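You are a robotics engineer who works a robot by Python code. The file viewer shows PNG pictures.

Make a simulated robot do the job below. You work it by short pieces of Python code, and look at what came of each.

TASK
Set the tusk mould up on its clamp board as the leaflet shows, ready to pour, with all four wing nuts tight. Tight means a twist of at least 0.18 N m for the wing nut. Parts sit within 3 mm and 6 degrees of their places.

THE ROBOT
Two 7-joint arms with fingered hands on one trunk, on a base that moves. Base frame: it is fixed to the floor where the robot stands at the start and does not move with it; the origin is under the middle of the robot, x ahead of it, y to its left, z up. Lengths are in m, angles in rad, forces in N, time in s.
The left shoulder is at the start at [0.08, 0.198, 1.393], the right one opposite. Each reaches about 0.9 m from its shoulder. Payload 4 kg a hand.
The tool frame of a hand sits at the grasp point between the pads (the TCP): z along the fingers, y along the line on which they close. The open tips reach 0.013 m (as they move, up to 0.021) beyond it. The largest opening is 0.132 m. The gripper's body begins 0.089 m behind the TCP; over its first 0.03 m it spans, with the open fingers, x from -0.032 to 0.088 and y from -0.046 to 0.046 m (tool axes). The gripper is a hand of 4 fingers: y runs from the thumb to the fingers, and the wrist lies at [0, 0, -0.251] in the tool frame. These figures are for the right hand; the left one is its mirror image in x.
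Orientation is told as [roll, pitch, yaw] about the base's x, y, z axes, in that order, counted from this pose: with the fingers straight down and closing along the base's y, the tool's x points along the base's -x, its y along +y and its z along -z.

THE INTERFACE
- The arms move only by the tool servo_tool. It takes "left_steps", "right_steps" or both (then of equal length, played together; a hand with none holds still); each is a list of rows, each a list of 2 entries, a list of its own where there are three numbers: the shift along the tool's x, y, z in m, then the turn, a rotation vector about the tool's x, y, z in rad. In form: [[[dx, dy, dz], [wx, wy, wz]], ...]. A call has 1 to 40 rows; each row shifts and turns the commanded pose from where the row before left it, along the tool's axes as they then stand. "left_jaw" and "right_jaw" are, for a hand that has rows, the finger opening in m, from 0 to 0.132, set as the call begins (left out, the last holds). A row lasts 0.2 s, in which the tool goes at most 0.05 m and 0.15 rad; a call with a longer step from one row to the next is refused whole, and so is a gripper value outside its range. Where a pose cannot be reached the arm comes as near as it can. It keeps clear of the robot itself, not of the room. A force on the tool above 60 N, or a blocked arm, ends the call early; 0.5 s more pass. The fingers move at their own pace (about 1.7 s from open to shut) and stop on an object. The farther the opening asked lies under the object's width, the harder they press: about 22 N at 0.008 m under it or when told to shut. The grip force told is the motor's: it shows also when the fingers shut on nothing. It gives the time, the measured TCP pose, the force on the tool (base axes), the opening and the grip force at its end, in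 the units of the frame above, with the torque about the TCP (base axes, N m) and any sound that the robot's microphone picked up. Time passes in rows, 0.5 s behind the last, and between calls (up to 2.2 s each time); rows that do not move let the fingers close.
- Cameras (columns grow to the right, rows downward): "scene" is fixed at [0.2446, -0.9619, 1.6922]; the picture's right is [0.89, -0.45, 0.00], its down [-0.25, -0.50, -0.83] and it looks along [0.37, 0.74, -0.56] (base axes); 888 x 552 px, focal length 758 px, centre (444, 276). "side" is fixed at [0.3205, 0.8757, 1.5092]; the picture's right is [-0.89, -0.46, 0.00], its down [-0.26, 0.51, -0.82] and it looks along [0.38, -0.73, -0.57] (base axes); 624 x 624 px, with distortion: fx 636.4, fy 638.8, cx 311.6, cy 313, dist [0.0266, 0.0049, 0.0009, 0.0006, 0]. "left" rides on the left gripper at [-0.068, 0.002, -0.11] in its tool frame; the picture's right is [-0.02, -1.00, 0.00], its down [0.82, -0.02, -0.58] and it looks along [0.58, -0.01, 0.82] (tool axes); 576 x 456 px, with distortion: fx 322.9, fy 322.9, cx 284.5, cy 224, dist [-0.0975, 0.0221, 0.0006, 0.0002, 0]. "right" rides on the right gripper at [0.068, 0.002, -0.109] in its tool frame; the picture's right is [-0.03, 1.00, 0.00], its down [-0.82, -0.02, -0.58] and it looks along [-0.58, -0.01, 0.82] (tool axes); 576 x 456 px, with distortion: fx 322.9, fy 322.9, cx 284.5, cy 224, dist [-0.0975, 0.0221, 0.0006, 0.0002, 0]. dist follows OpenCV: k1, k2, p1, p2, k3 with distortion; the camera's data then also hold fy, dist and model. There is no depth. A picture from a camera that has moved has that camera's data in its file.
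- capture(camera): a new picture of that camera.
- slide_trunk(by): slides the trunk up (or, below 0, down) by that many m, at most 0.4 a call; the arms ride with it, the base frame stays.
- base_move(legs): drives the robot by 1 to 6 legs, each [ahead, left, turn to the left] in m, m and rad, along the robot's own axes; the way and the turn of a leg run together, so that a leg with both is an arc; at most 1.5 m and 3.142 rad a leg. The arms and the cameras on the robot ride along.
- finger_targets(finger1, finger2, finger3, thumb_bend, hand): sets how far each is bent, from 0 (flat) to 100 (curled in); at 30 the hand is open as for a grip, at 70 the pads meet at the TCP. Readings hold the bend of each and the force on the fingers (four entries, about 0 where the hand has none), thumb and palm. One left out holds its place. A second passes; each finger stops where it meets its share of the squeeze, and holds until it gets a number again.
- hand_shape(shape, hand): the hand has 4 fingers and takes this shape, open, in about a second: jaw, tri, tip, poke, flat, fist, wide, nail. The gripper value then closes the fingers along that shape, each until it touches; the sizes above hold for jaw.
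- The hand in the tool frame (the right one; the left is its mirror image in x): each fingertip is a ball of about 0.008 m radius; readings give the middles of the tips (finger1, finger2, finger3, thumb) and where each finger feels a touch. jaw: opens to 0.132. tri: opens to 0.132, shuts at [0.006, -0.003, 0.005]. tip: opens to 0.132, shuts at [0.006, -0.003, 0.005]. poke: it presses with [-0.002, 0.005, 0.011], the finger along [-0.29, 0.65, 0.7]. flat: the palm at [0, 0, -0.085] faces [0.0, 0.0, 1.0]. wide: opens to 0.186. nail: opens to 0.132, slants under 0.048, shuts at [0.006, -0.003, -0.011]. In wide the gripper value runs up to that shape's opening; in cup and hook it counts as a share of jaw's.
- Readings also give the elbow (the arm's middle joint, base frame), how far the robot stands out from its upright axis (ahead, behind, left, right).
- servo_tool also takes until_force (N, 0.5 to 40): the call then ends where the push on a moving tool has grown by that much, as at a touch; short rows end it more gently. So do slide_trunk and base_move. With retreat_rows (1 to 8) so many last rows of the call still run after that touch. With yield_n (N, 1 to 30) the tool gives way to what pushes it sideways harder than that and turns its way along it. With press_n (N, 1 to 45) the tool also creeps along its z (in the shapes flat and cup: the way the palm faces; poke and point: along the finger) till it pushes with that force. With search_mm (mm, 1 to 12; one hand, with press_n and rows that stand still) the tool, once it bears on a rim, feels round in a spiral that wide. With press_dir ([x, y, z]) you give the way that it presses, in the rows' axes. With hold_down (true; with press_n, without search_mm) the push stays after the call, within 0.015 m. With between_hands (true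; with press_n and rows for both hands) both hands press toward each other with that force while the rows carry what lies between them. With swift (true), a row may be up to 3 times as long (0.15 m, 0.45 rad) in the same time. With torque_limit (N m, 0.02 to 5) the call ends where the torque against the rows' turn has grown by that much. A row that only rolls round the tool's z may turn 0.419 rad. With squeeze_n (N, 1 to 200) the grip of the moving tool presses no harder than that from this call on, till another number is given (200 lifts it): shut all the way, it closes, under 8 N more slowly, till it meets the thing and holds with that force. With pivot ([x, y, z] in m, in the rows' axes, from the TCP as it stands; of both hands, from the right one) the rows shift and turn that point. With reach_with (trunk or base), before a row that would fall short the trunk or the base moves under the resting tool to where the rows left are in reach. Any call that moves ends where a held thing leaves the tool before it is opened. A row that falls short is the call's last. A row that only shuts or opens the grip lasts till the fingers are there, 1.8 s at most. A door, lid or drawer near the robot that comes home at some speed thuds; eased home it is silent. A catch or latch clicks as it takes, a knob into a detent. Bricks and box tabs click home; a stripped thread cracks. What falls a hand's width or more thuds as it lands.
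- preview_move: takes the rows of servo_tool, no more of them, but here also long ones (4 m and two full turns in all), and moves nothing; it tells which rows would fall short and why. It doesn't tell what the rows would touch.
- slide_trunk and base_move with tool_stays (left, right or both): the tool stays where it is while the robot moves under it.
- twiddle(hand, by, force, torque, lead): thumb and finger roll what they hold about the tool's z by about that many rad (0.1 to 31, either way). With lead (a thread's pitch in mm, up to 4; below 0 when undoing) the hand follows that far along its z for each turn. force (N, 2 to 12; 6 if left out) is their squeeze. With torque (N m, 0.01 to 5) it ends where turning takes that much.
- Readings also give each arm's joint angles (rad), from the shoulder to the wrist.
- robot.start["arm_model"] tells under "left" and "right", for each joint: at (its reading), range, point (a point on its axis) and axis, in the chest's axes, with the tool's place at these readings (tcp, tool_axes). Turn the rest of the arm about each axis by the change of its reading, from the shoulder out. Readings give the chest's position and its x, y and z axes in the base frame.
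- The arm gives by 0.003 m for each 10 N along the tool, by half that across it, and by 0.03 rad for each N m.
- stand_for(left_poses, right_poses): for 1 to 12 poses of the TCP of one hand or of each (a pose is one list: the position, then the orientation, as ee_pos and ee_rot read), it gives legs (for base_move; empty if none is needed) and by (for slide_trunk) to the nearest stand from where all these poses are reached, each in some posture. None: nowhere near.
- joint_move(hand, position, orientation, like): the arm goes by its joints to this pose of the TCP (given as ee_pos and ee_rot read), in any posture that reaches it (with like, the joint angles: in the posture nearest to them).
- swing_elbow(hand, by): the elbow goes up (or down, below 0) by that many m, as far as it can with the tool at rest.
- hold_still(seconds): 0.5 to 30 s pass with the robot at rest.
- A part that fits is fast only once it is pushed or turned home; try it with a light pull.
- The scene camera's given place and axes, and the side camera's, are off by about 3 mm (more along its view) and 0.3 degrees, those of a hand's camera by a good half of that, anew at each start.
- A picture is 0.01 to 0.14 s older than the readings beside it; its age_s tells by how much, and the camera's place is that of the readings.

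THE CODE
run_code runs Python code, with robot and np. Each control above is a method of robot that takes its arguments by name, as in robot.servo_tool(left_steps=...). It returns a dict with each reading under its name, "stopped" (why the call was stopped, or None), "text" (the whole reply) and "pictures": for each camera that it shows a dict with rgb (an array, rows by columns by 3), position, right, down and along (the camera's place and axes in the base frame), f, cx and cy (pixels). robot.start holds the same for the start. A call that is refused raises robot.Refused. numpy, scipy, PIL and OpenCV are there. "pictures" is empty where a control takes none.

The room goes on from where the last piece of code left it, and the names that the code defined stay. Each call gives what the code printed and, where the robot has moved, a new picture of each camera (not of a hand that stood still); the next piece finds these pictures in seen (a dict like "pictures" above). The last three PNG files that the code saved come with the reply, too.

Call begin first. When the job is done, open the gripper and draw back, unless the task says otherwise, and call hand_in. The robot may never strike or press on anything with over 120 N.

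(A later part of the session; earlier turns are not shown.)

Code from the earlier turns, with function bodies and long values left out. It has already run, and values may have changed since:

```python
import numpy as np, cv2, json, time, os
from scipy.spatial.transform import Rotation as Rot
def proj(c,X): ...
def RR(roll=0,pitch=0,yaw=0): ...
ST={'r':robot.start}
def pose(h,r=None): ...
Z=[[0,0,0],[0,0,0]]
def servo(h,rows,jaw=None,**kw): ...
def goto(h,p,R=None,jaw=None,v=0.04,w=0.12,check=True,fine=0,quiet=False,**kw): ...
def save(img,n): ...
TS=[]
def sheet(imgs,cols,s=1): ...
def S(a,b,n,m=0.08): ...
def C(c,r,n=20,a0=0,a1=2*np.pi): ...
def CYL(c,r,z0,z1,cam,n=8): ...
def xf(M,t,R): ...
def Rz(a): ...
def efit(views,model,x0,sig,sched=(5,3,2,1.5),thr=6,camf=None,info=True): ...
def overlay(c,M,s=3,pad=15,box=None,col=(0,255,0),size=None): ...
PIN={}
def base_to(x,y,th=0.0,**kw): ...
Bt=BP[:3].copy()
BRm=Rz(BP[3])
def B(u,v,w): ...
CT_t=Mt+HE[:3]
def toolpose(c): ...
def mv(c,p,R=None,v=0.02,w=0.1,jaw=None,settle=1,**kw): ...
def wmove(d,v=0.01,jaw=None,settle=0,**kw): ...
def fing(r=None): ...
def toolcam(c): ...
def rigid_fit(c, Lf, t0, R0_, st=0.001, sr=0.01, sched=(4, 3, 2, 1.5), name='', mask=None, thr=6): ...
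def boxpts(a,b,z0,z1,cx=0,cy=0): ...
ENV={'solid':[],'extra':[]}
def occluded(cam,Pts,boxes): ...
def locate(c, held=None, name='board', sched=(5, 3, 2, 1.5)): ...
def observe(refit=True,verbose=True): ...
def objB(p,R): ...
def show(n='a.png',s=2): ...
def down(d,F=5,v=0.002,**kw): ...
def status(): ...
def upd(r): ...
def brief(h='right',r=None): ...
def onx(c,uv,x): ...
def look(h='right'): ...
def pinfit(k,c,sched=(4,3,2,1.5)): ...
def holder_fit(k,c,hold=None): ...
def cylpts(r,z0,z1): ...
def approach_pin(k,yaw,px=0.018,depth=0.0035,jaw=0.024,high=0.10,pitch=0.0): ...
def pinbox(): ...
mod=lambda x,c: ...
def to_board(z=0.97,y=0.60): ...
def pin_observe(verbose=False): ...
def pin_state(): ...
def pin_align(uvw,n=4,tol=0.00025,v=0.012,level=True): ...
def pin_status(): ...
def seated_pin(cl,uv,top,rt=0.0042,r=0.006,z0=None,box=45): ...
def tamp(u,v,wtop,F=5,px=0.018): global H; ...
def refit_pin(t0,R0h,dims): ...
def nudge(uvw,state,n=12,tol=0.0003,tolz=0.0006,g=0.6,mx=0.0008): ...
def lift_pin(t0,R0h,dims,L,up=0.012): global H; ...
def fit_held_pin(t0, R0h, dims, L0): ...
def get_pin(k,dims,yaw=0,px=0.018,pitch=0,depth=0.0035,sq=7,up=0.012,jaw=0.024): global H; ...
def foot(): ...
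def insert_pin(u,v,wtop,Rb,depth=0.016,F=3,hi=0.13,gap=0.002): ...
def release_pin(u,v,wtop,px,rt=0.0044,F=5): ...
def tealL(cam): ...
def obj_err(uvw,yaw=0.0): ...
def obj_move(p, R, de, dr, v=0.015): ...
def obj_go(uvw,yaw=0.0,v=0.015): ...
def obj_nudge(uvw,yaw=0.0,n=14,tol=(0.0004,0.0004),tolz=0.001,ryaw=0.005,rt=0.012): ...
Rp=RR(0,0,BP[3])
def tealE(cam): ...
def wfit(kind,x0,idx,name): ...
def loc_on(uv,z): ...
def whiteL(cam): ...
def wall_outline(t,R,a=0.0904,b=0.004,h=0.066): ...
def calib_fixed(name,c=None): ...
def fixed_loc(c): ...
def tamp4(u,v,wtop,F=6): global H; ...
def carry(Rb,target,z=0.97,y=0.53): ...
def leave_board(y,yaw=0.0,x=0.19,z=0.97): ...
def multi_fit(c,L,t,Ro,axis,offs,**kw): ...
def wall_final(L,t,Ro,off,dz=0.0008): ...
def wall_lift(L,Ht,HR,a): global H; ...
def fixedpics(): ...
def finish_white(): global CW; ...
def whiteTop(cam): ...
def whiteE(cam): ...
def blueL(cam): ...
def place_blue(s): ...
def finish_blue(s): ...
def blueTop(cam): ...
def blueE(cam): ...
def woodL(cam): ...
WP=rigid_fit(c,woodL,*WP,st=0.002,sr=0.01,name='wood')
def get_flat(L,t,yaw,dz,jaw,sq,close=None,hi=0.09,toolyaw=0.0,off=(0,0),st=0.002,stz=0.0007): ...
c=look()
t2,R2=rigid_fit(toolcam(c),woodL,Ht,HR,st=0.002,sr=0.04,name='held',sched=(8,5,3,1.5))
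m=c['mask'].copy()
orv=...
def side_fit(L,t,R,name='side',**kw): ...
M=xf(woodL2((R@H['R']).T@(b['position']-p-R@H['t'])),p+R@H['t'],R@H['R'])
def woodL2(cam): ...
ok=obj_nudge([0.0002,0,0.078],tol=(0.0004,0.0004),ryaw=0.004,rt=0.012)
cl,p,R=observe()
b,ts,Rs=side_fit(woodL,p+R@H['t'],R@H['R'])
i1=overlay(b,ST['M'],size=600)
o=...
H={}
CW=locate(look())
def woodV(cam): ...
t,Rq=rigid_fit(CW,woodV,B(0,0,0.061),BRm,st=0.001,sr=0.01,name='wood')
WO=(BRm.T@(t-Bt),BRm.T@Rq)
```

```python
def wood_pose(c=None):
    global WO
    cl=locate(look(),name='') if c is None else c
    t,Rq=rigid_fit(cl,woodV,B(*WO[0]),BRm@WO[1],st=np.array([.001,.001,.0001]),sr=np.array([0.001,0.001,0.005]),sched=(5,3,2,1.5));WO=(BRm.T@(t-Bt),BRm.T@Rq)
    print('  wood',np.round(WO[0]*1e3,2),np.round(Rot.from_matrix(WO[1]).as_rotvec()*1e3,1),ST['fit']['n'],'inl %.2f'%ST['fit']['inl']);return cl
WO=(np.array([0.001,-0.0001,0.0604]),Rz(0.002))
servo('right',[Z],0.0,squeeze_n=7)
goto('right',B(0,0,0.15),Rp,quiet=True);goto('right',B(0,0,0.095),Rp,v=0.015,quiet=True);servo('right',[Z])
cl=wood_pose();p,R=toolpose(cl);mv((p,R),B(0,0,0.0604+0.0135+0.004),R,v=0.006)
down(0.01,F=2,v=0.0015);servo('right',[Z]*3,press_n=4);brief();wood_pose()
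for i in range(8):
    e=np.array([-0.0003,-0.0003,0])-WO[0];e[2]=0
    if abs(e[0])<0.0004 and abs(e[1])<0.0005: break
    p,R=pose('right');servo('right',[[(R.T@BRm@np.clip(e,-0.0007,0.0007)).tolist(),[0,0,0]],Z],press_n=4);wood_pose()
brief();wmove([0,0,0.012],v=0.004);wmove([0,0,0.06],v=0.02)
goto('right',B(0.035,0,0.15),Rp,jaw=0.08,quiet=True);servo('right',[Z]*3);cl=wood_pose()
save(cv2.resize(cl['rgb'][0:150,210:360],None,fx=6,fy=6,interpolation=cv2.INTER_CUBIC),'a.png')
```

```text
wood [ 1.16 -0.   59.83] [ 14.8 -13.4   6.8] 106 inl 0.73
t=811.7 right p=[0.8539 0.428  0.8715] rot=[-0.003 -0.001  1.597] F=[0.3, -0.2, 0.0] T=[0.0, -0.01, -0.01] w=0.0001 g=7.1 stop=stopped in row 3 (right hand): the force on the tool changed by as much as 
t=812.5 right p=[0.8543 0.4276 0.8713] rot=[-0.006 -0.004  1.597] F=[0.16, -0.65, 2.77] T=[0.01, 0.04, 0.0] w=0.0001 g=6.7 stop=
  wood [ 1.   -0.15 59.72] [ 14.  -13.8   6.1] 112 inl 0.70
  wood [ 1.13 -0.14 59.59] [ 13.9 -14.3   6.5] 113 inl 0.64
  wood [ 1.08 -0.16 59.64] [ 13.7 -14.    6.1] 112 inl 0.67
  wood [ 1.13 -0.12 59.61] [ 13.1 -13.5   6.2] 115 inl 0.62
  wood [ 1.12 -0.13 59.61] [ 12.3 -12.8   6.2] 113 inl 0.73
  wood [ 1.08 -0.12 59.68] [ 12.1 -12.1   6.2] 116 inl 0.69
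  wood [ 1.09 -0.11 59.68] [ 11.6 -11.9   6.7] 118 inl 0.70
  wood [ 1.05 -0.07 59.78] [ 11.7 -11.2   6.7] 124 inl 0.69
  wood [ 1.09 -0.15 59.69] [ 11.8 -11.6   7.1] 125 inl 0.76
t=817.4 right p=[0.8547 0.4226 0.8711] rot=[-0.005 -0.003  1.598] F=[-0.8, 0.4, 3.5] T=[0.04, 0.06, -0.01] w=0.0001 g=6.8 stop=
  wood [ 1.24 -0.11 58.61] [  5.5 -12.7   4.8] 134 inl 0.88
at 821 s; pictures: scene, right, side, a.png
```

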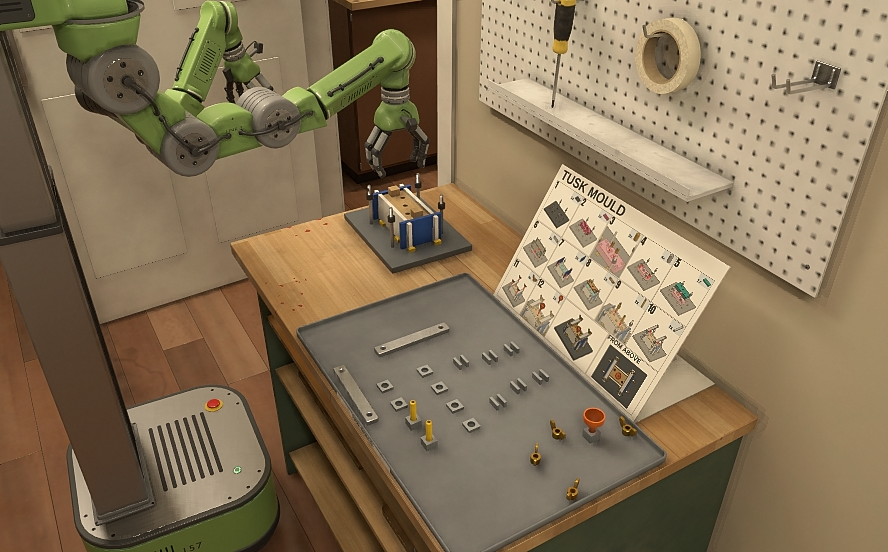

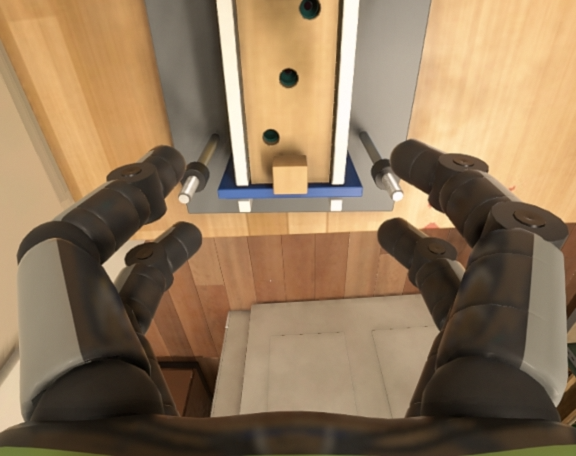

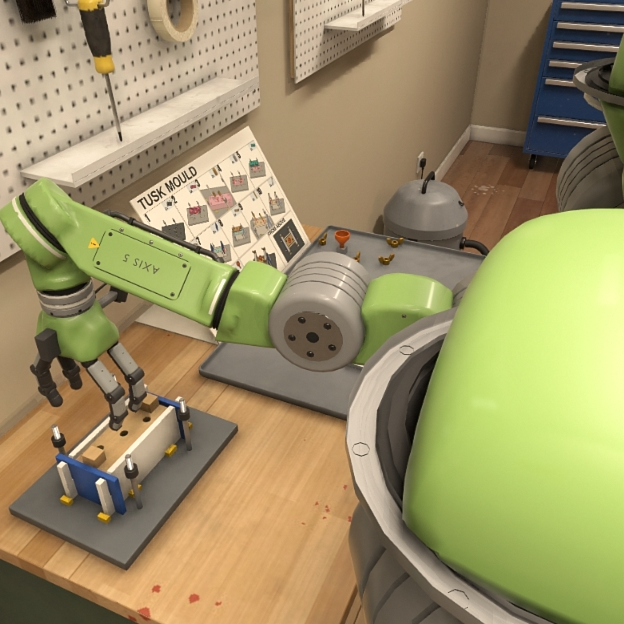

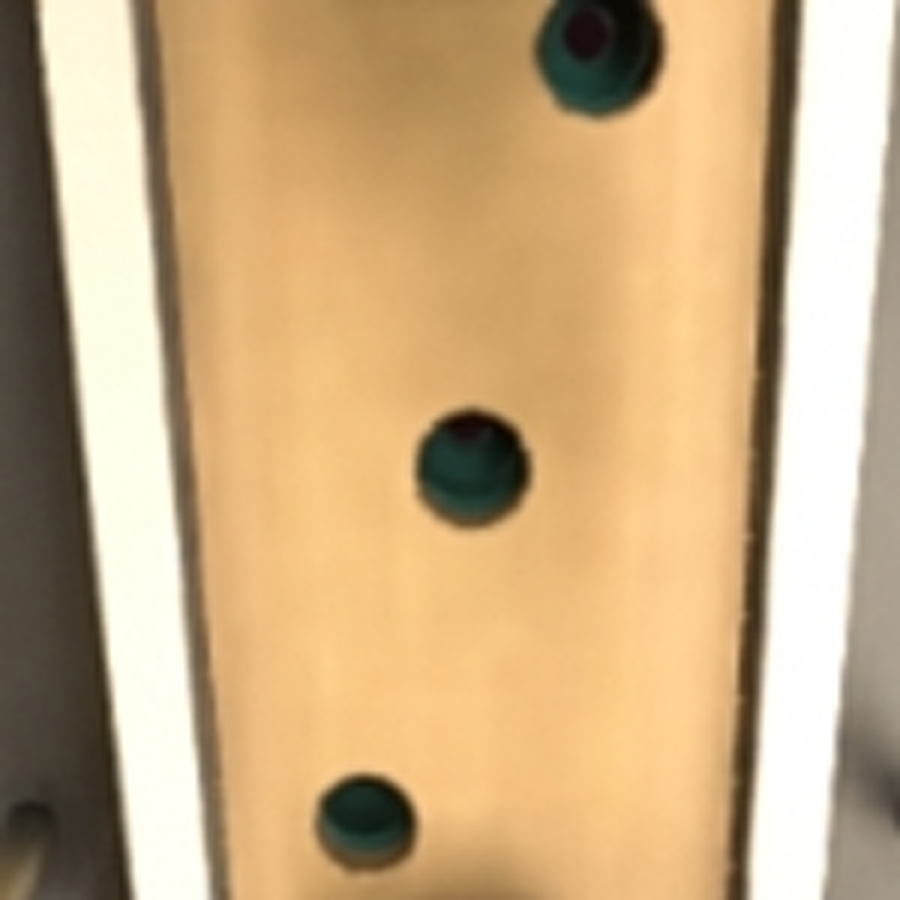

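```python
import inspect
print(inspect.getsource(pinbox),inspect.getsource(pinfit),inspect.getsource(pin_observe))
H={}
p,R=pose('right');goto('right',[p[0],p[1],0.99],R,v=0.02,quiet=True)
goto('right',[0.76,0.36,0.99],Rp,v=0.03,quiet=True)
r=upd(robot.slide_trunk(by=0.03,tool_stays='right'));print(r['chest position'],r['stopped'])
base_to(0.12,0.02)
brief()
X=PIN['t1'][:3]
goto('right',X+[0,0.018,0.11],Rp,jaw=0.024,v=0.03);print(ST['r']['right_joint angles'] if 'right_joint angles' in ST['r'] else ST['r'].keys())
```

```text
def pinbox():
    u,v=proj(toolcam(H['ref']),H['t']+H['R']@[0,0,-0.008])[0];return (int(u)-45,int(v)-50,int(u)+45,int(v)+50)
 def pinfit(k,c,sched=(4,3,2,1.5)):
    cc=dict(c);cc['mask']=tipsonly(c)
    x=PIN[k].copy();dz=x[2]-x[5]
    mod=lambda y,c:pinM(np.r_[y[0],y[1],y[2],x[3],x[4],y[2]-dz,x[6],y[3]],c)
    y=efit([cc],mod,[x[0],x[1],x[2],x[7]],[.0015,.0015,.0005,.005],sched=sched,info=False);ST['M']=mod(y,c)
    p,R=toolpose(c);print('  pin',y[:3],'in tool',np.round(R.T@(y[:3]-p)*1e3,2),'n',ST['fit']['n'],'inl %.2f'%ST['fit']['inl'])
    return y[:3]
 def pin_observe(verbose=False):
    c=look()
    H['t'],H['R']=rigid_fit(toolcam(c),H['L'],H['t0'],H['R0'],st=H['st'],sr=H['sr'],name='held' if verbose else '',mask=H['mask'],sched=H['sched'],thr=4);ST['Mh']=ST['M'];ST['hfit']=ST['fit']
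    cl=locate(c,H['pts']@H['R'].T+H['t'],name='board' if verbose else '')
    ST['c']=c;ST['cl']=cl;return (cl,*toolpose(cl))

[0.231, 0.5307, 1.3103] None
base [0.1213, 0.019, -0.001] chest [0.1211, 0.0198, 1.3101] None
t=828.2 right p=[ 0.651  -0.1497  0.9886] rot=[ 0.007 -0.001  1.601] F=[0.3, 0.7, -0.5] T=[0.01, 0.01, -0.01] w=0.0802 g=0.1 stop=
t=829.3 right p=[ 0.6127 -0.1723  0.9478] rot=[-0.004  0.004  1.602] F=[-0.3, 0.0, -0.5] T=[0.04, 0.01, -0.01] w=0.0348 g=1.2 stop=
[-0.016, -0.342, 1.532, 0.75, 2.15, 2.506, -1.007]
at 829 s; pictures: scene, right, left, side
```

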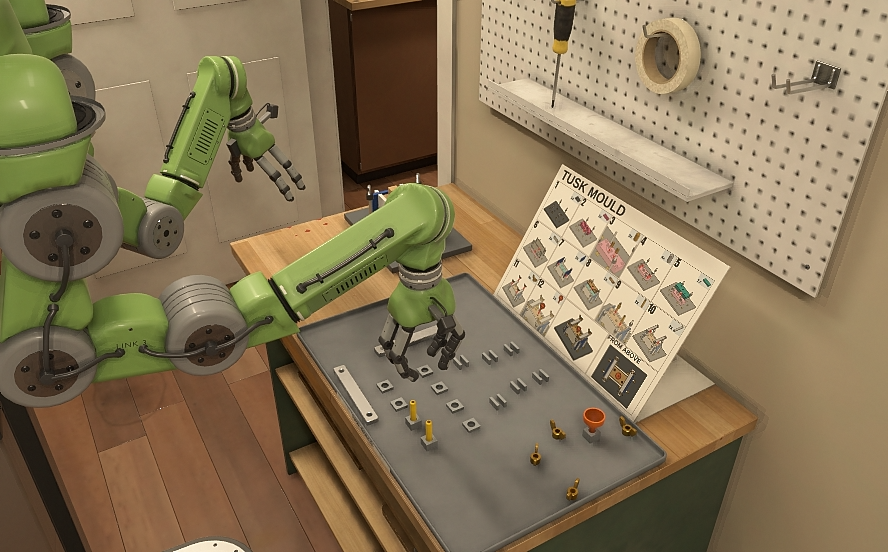

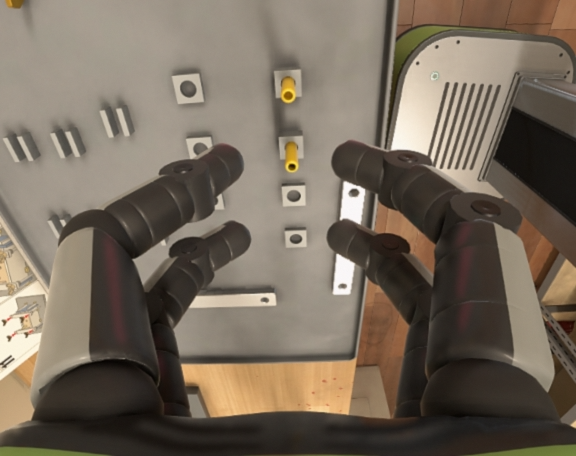

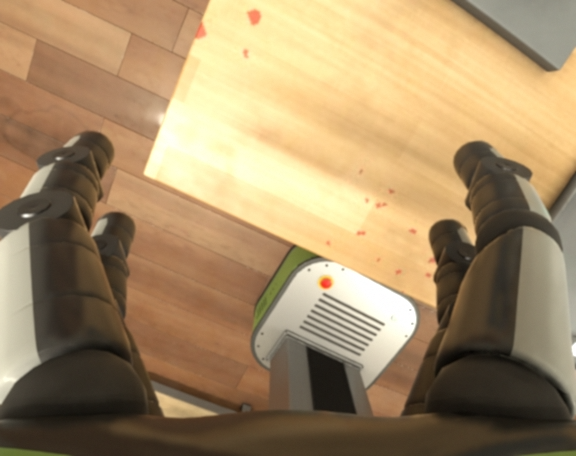

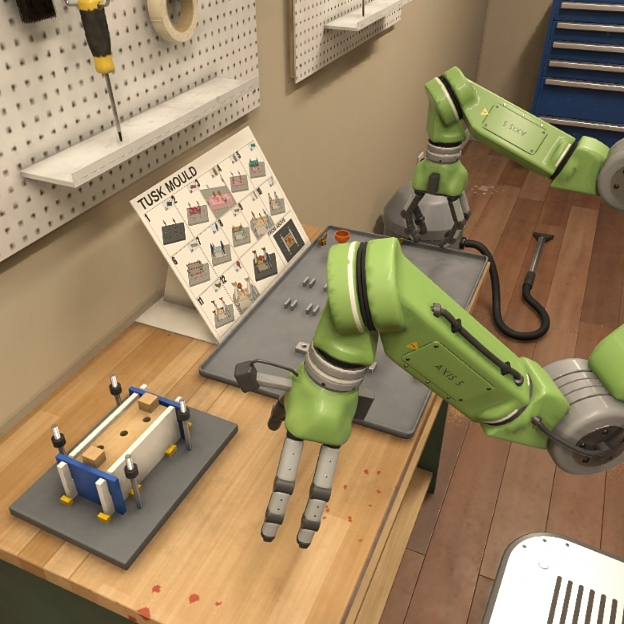

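```python
c=TS[0];save(cv2.resize(c['rgb'],None,fx=2.5,fy=2.5,interpolation=cv2.INTER_CUBIC),'a.png')
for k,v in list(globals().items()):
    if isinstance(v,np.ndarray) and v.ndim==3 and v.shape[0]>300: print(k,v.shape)
```

```text
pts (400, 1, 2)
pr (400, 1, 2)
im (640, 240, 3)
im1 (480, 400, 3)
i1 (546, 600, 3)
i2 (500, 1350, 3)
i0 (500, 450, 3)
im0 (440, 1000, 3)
at 829 s; pictures: a.png
```

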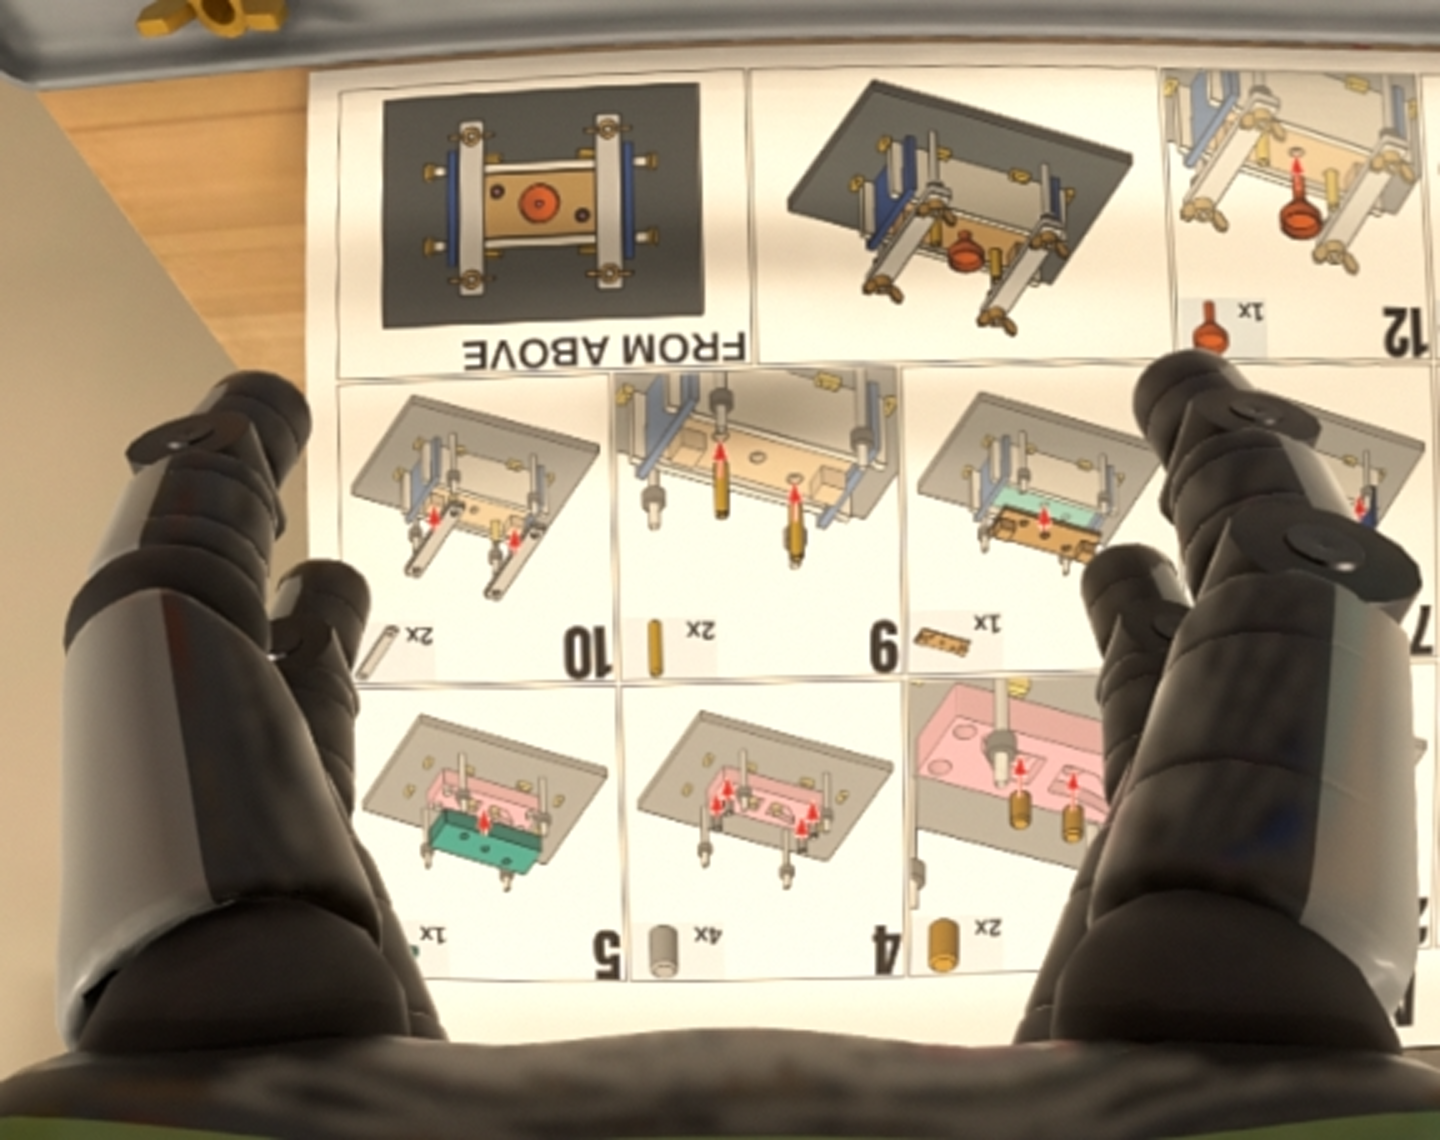

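```python
def pinbox():
    u,v=proj(toolcam(H['ref']),H['t']+H['R']@[0,0,-0.015])[0];return (int(u)-50,int(v)-65,int(u)+50,int(v)+55)
TD=dict(r=0.0048,rt=0.0028,L=0.052,kw={'ch':0.0003})
im=get_pin('t2',TD,yaw=1.5997,px=0.018,depth=0.006,sq=7,up=0.018)
save(im,'a.png')
```

```text
pin [ 0.6088 -0.138   0.8347] in tool [17.27  1.07 44.52] n 63 inl 0.89
  pin [ 0.6097 -0.1373  0.8349] in tool [18.6   0.59 13.26] n 64 inl 0.95
  pin [ 0.6092 -0.1384  0.8357] in tool [17.6  -0.03 -0.85] n 61 inl 0.95
t=834.4 right p=[ 0.6086 -0.1216  0.8352] rot=[-0.001 -0.004  1.599] F=[-0.05, -0.28, -0.12] T=[-0.01, 0.01, 0.03] w=0.0239 g=0.1 stop=
t=836.6 right p=[ 0.6087 -0.1216  0.8352] rot=[-0.001 -0.004  1.599] F=[0.16, 0.02, -0.05] T=[0.0, 0.01, -0.03] w=0.0014 g=4.8 stop=
   fingers [6.7, 0.0, 0.1, 0.0, 6.5, 0.0] [[18.5, 11.5, 5.1], [-18.8, 5.9, 4.5], [-18.3, -6.5, 4.4], [18.3, -9.5, 4.4]]
  fit n=42 med=0.17 inl=0.74 [-0.0007  0.0012  0.0048  0.0026  0.0503  0.0062]
  top [16.3742  0.9613  1.4932] axis [-0.0042  0.005  -1.    ] foot [16.5872  0.7087 51.7477]
at 840 s; pictures: scene, right, side, a.png
```

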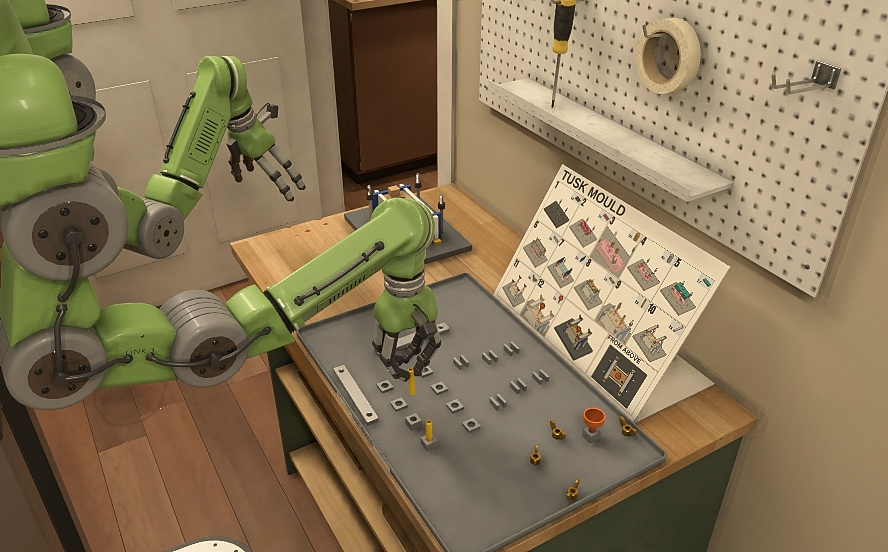

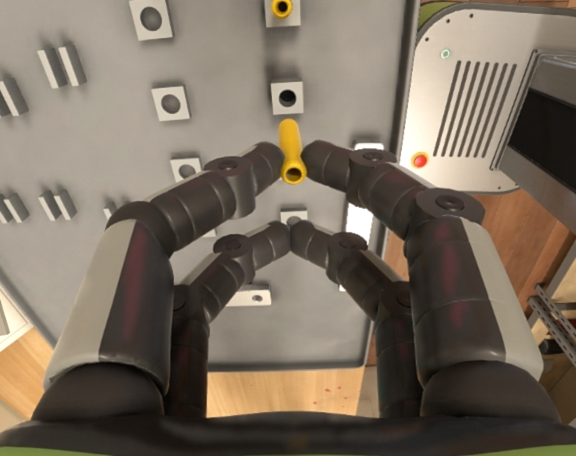

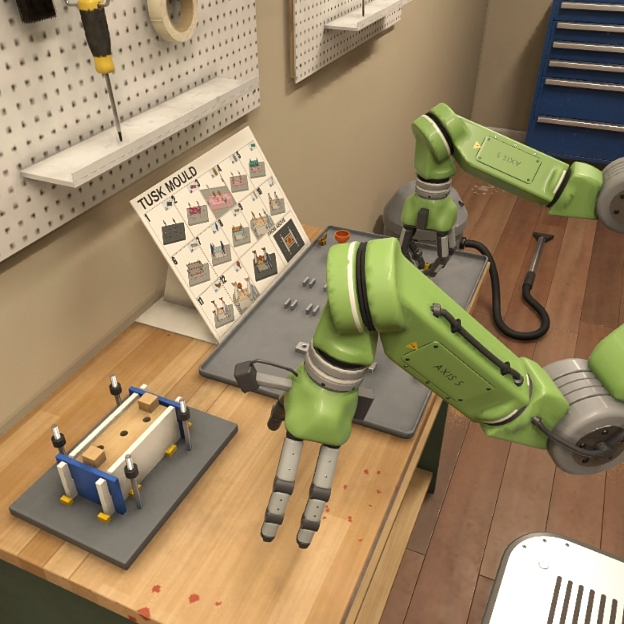

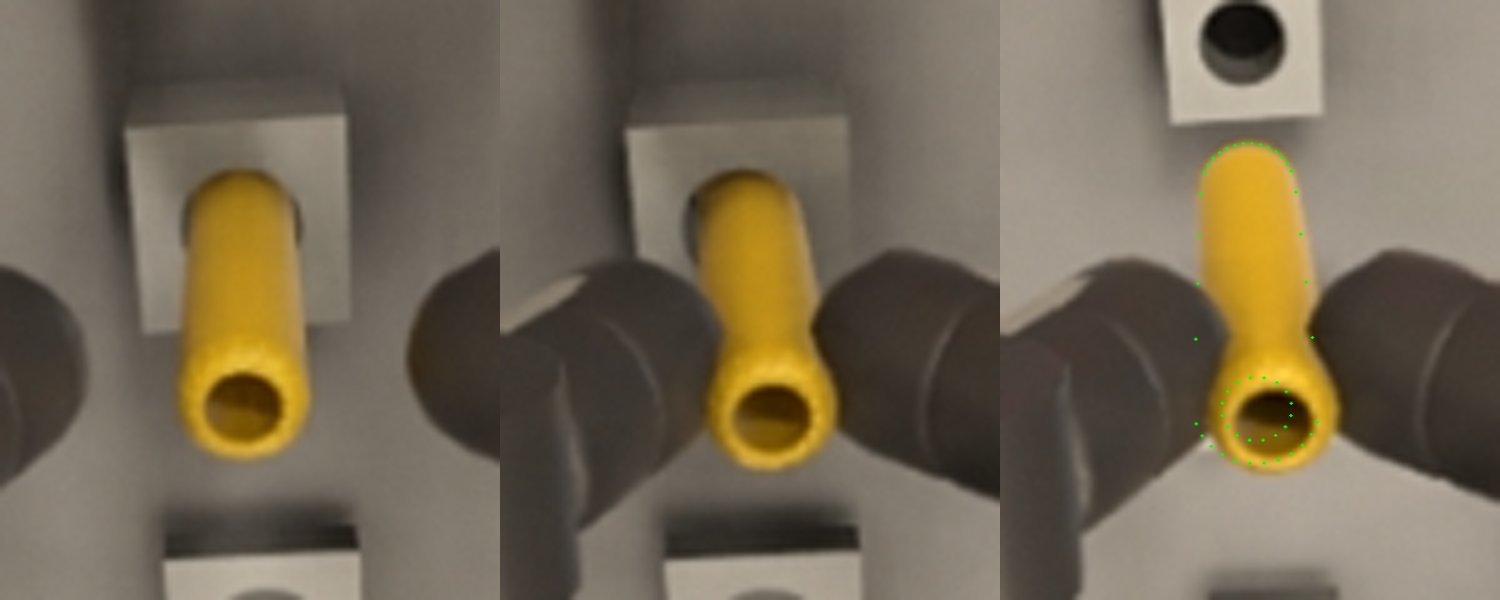

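```python
def tubeL(cam,r=0.0048,rt=0.0028,L=0.0525,ch=0.001):
    an=np.arctan2(cam[1],cam[0])
    return np.vstack([C((0,0,0),rt,16),C((0,0,-ch),r,10,an+np.pi*0.62,an+np.pi*1.38),C((0,0,-L+ch),r,14,an-1.25,an+1.25),CYL(np.zeros(2),r,-L+ch+0.001,-0.018,cam,8)])
def fit_tube(L=0.0525):
    t0,R0h=H['pre'];c=H['ref'];cc=toolcam(c);cc['mask']=H['mask'];cam=R0h.T@(CT_t-t0)
    T=c['tips'];ym=(T[0,1]+T[3,1])/2
    def P_(x):
        a=np.array([x[0],x[1],t0[2]]);f=np.array([x[2],x[3],t0[2]+L]);z=(a-f)/np.linalg.norm(a-f)
        return a,Rot.from_rotvec(np.cross(R0h[:,2],z)).as_matrix()@R0h
    mod=lambda x,c:xf(tubeL(cam,r=x[4],rt=x[5],L=L),*P_(x))
    best=None
    for dy in(0,0.001,-0.001):
        x=efit([cc],mod,[t0[0],ym+dy,t0[0],t0[1],0.0048,0.0028],[.001,.001,.001,.001,.0001,.0001],sched=(5,4,3,2,1.5),thr=4,info=False)
        s=ST['fit']['n']*ST['fit']['inl']
        if best is None or s>best[0]: best=(s,x,dict(ST['fit']))
    x=best[1];print(np.round(x*1e3,2),best[2])
    H['t'],H['R']=P_(x);H['t0'],H['R0']=P_(x);H['len']=L;H['pts']=cylpts(0.0051,-L,0)
    H['L']=lambda cam:tubeL(cam,r=x[4],rt=x[5],L=L);H['sr']=np.array([0.006,0.006,0])
    print('  top',H['t']*1e3,'axis',H['R'][:,2],'foot',foot()*1e3)
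    return overlay(cc,mod(x,cc),box=pinbox(),s=6)
save(fit_tube(),'a.png')
woodE=lambda cam:xf(woodV(cam-WO[0]),WO[0],np.eye(3))
print(WO, ENV['solid'], ENV['parts'])
```

```text
[16.32  2.2  16.77  0.7   4.87  2.85] {'n': np.int64(52), 'med': np.float64(0.09847405765401882), 'inl': np.float64(0.9423076923076923)}
  top [16.322   2.2019 -0.8498] axis [-0.0086  0.0285 -0.9996] foot [16.7715  0.7059 51.627 ]
(array([ 0.0012, -0.0001,  0.0586]), array([[ 0.9999, -0.0048, -0.0127],
       [ 0.0048,  1.    , -0.0056],
       [ 0.0127,  0.0055,  0.9999]])) [((-0.07, -0.028, 0), (0.07, 0.028, 0.0528)), ((-0.07, -0.037, 0), (0.07, -0.029, 0.0668)), ((-0.09, -0.037, 0), (0.09, -0.029, 0.032)), ((-0.07, 0.0285, 0), (0.07, 0.0365, 0.0668)), ((-0.09, 0.0285, 0), (0.09, 0.0365, 0.032)), ((-0.09000000000000001, -0.036699999999999997, 0), (-0.08, -0.0287, 0.0665)), ((-0.09000000000000001, 0.0287, 0), (-0.08, 0.036699999999999997, 0.0665)), ((0.08, -0.036699999999999997, 0), (0.09000000000000001, -0.0287, 0.0665)), ((0.08, 0.0287, 0), (0.09000000000000001, 0.036699999999999997, 0.0665)), ((-0.07880000000000001, -0.05, 0), (-0.0708, 0.05, 0.0663)), ((0.0708, -0.05, 0), (0.07880000000000001, 0.05, 0.0663)), ((-0.07, -0.028, 0), (0.07, 0.028, 0.0605)), ((-0.06770000000000001, -0.0107, 0), (-0.0483, 0.0107, 0.0785)), ((0.0483, -0.0107, 0), (0.06770000000000001, 0.0107, 0.0785))] opcl
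at 840 s; pictures: a.png
```

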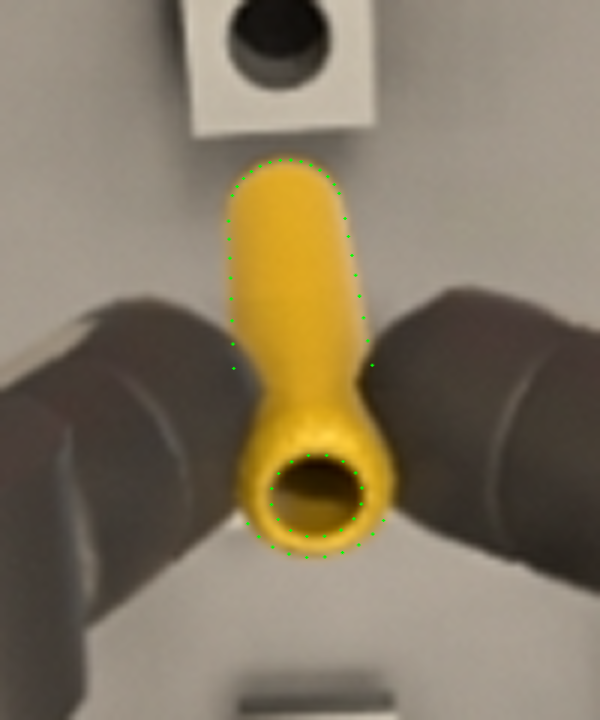

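```python
u,v=0.0367,-0.0122
carry(Rp,B(u,v,0.135)-Rp@foot(),z=1.01)
pin_align(np.array([u,v,0.085]),n=1,v=0.02)
pin_align(np.array([u,v,0.0635]),n=1,v=0.01,level=False)
ok=nudge(np.array([u,v,0.063]),pin_state,tol=0.00035,tolz=0.001)
pin_status();show()
cl=ST['cl'];uv=proj(cl,B(u,v,0.06))[0];bx=(int(uv[0])-60,int(uv[1])-50,int(uv[0])+60,int(uv[1])+70)
save(overlay(cl,xf(woodE(BRm.T@(cl['position']-Bt)),Bt,BRm),box=bx,s=6),'b.png')
```

```text
base [0.2271, 0.5317, 0.003] chest [0.2286, 0.5309, 1.3096] None
  foot err mm [ 2.19  1.3  50.82] axis [ 3. -6.] n 200 inl 0.94 held 0.91 [-0.27 -0.56  0.  ] F [-0.6, 0.2, 0.3]
  foot err mm [ 0.38  1.07 -0.47] axis [  7. -16.] n 153 inl 0.87 held 0.81 [-0.33 -0.59  0.  ] F [0.1, -0.6, 0.5]
  foot err mm [ 0.37  1.05 21.06] axis [  7. -15.] n 153 inl 0.88 held 0.83 [-0.33 -0.59  0.  ] F [0.1, -0.6, 0.5]
  foot err mm [-1.97 -0.09  0.47] axis [ 53. -14.] n 120 inl 0.88 held 0.78 [-0.36 -0.58  0.  ] F [0.4, 0.2, 0.0]
  nudge False [[-2.0, -0.1, 1.0], [0.7, -0.1, -0.2], [-1.7, -0.1, 0.1], [-1.7, -0.1, 0.0], [1.5, -0.1, 0.0], [1.5, -0.2, 0.1], [-1.8, -0.1, 0.5], [-1.6, -0.0, -0.3], [1.6, -0.1, -0.3], [1.6, -0.2, -0.3], [0.4, -1.2, 0.2], [-1.6, -0.5, 0.1], [-1.6, -0.5, 0.1]]
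  foot [ 35.12 -12.67  63.05] axis [42. 30.] F [-0.6, 0.4, 0.4] held 0.77
at 857 s; pictures: scene, right, left, side, a.png, b.png
```

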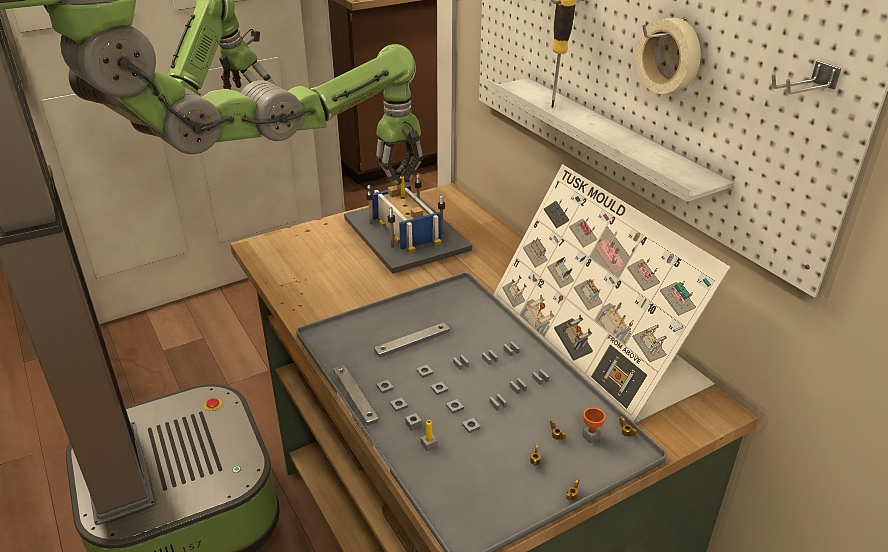

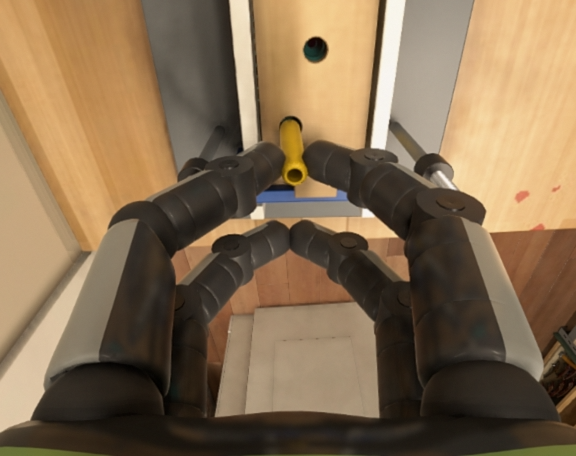

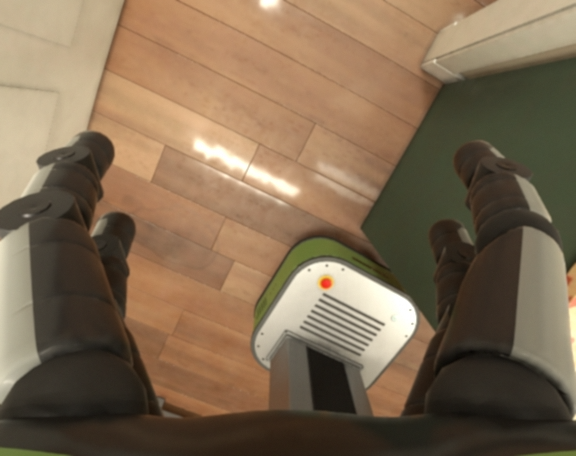

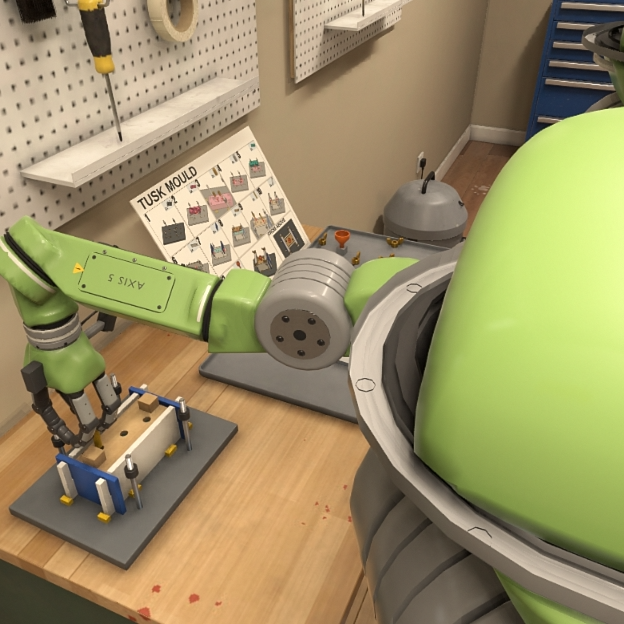

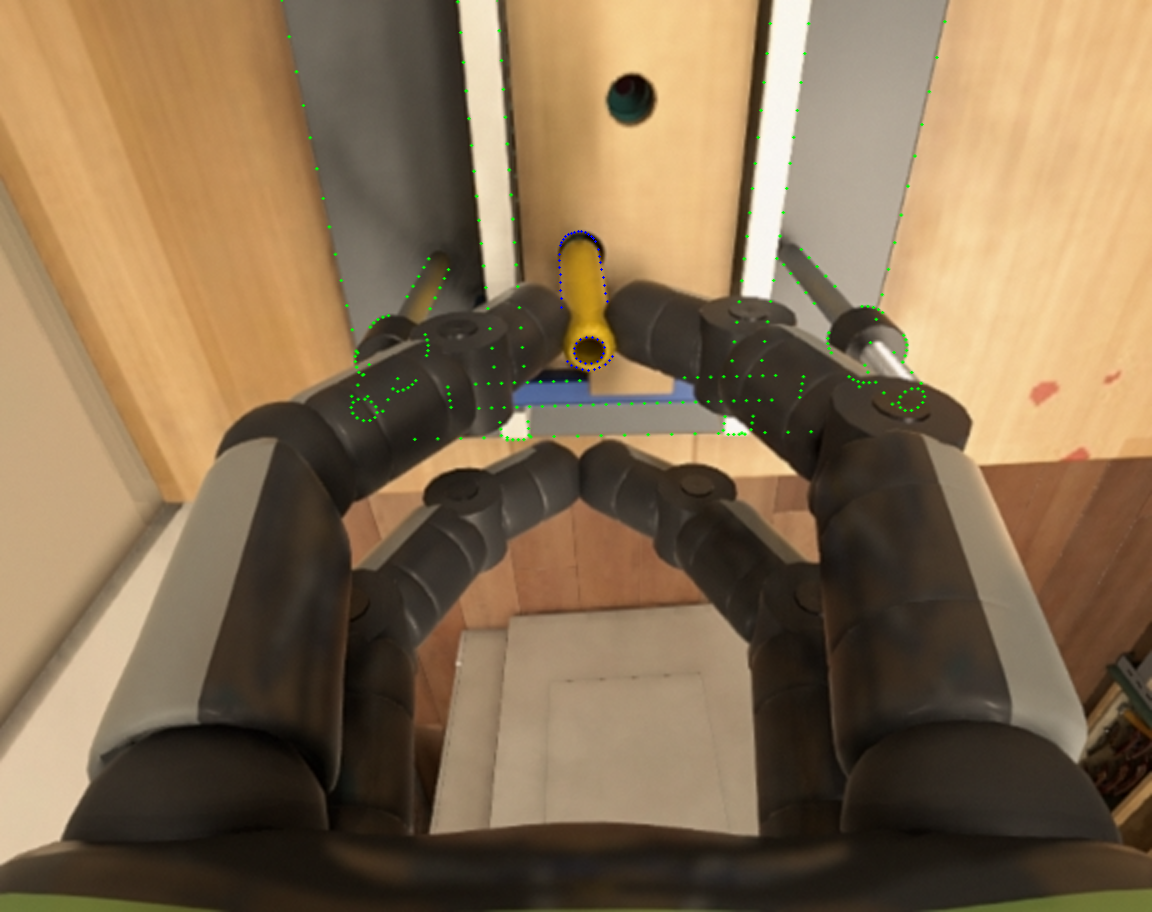

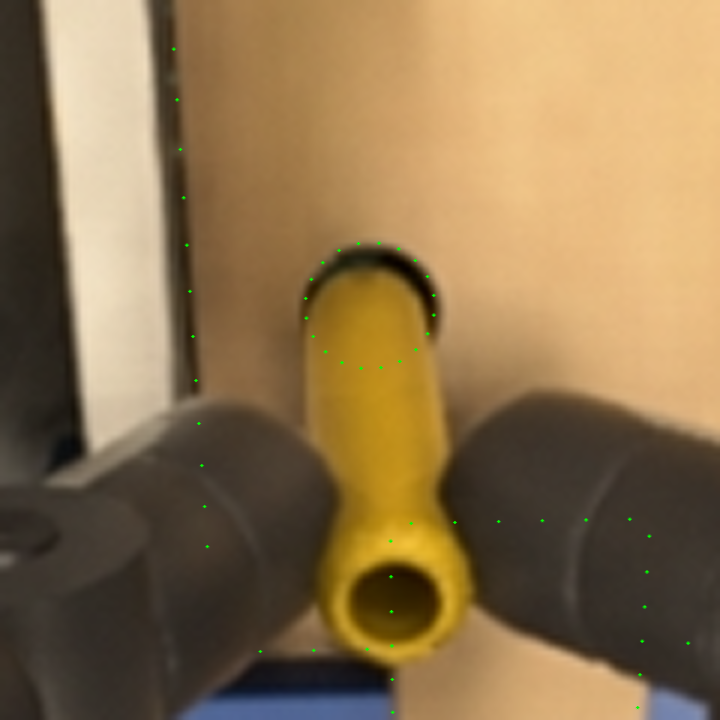

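```python
def tube_freeze():
    L0=H['L'];H['L0']=L0
    def Lf(cam):
        M=L0(cam);return np.vstack([M[:26],M[40:]])
    H['L']=Lf;H['sr']=np.array([0.004,0.0003,0])
tube_freeze();H['t0']=H['t0']+[-0.0003,-0.0006,0];H['R0']=Rot.from_rotvec([-0.01,0,0]).as_matrix()@H['R0']
for i in range(2): pin_status();print(H['t']*1e3,H['R'][:,2],foot()*1e3)
ok=nudge(np.array([u,v,0.0625]),pin_state,tol=0.0004,tolz=0.001)
pin_status()
def holeview(u,v):
    cl=ST['cl'];uv=proj(cl,B(u,v,0.06))[0];bx=(int(uv[0])-40,int(uv[1])-30,int(uv[0])+40,int(uv[1])+70)
    im=overlay(cl,xf(woodE(BRm.T@(cl['position']-Bt)),Bt,BRm),box=bx,s=6)
    if H.get('L'):
        for p in proj(toolcam(ST['c']),ST['Mh'][:,:3]): cv2.circle(im,(int((p[0]-bx[0]+.5)*6-.5),int((p[1]-bx[1]+.5)*6-.5)),1,(0,0,255),-1)
    return im
save(holeview(u,v),'a.png')
```

```text
foot [ 36.81 -12.64  63.06] axis [10. 29.] F [-0.6, 0.4, 0.4] held 0.79
[15.9919  2.5698 -0.8498] [-0.0086  0.0252 -0.9996] [16.4443  1.245  51.6315]
  foot [ 36.85 -12.62  62.98] axis [10. 28.] F [-0.6, 0.4, 0.4] held 0.82
[15.9867  2.5798 -0.8498] [-0.0086  0.0249 -0.9997] [16.4392  1.2716 51.632 ]
  nudge True [[0.1, -0.5, 0.6], [0.1, -0.3, 0.5]]
  foot [ 36.86 -12.56  62.9 ] axis [10. 28.] F [-0.4, -0.6, 0.9] held 0.73
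at 858 s; pictures: scene, side, a.png
```

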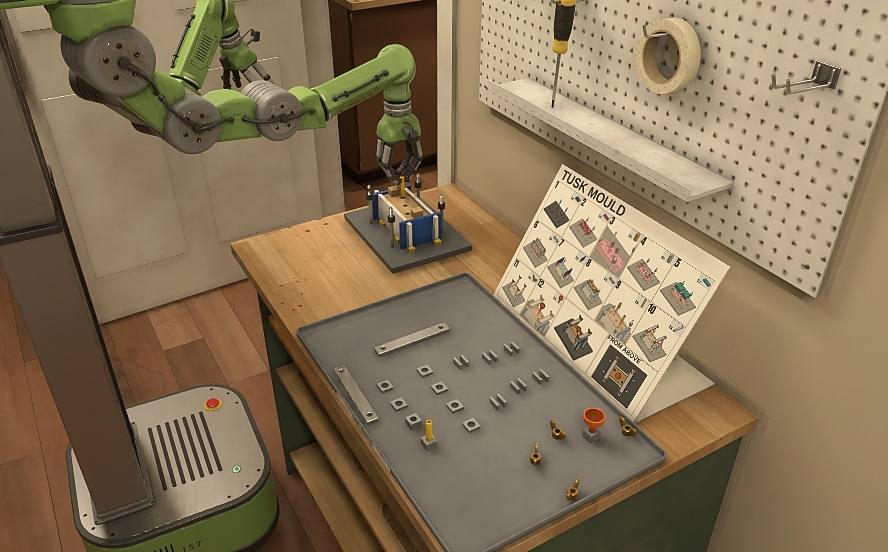

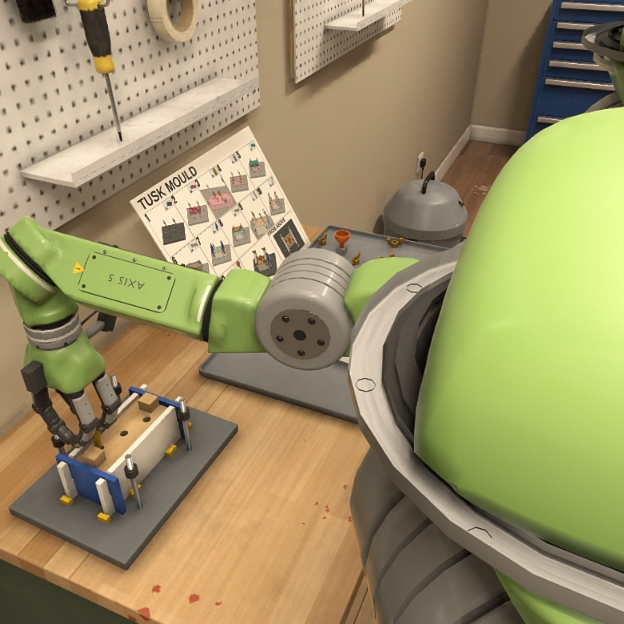

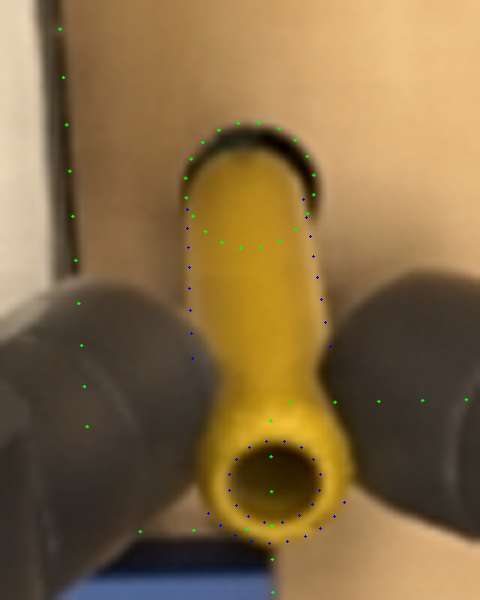

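```python
pin_align(np.array([u,v,0.0635]),n=1,v=0.01,tol=0.00001)
ok=nudge(np.array([u,v,0.0625]),pin_state,tol=0.0004,tolz=0.001);pin_status()
i0=holeview(u,v)
down(0.0075,F=3,v=0.0015);b=pin_status();i1=holeview(u,v);ims=[i0,i1]
if not ST['r']['stopped']:
    wmove([0,-0.0006,0],v=0.001)
    down(0.024,F=3,v=0.0015);b=pin_status();ims.append(holeview(u,v))
fing();save(sheet(ims,3),'a.png')
```

```text
foot err mm [ 0.13 -0.32 -0.56] axis [10. 27.] n 120 inl 0.83 held 0.74 [-0.02  1.    0.  ] F [-0.4, -0.6, 0.9]
  foot err mm [0.64 0.53 0.02] axis [1. 5.] n 125 inl 0.87 held 0.72 [-0.    0.99  0.  ] F [-0.2, -0.4, -0.6]
  nudge True [[0.7, 0.5, 0.9], [-0.1, 0.0, 0.1]]
  foot [ 36.6  -12.19  62.6 ] axis [-0.  2.] F [0.5, 0.2, 0.6] held 0.84
t=860.6 right p=[0.867  0.4803 0.9021] rot=[ 0.026 -0.011  1.597] F=[0.1, -0.1, 0.2] T=[0.0, -0.02, 0.0] w=0.0002 g=3.1 stop=
  foot [ 36.88 -11.75  54.54] axis [0. 2.] F [0.1, -0.1, 0.2] held 0.81
t=862.7 right p=[0.8672 0.4811 0.8975] rot=[ 0.026 -0.011  1.597] F=[-0.2, 0.3, 0.1] T=[-0.01, 0.02, 0.0] w=0.0011 g=5.1 stop=stopped in row 6 (right hand): the force on the tool changed by as much as 
  foot [ 36.97 -12.38  50.4 ] axis [-2. -1.] F [-0.2, 0.3, 0.1] held 0.81
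   fingers [5.2, 0.0, 0.1, 0.0, 5.3, 0.0] [[17.6, 12.2, 5.8], [-18.0, 6.4, 3.8], [-17.7, -6.3, 4.2], [18.3, -7.8, 4.6]]
at 863 s; pictures: scene, right, side, a.png
```

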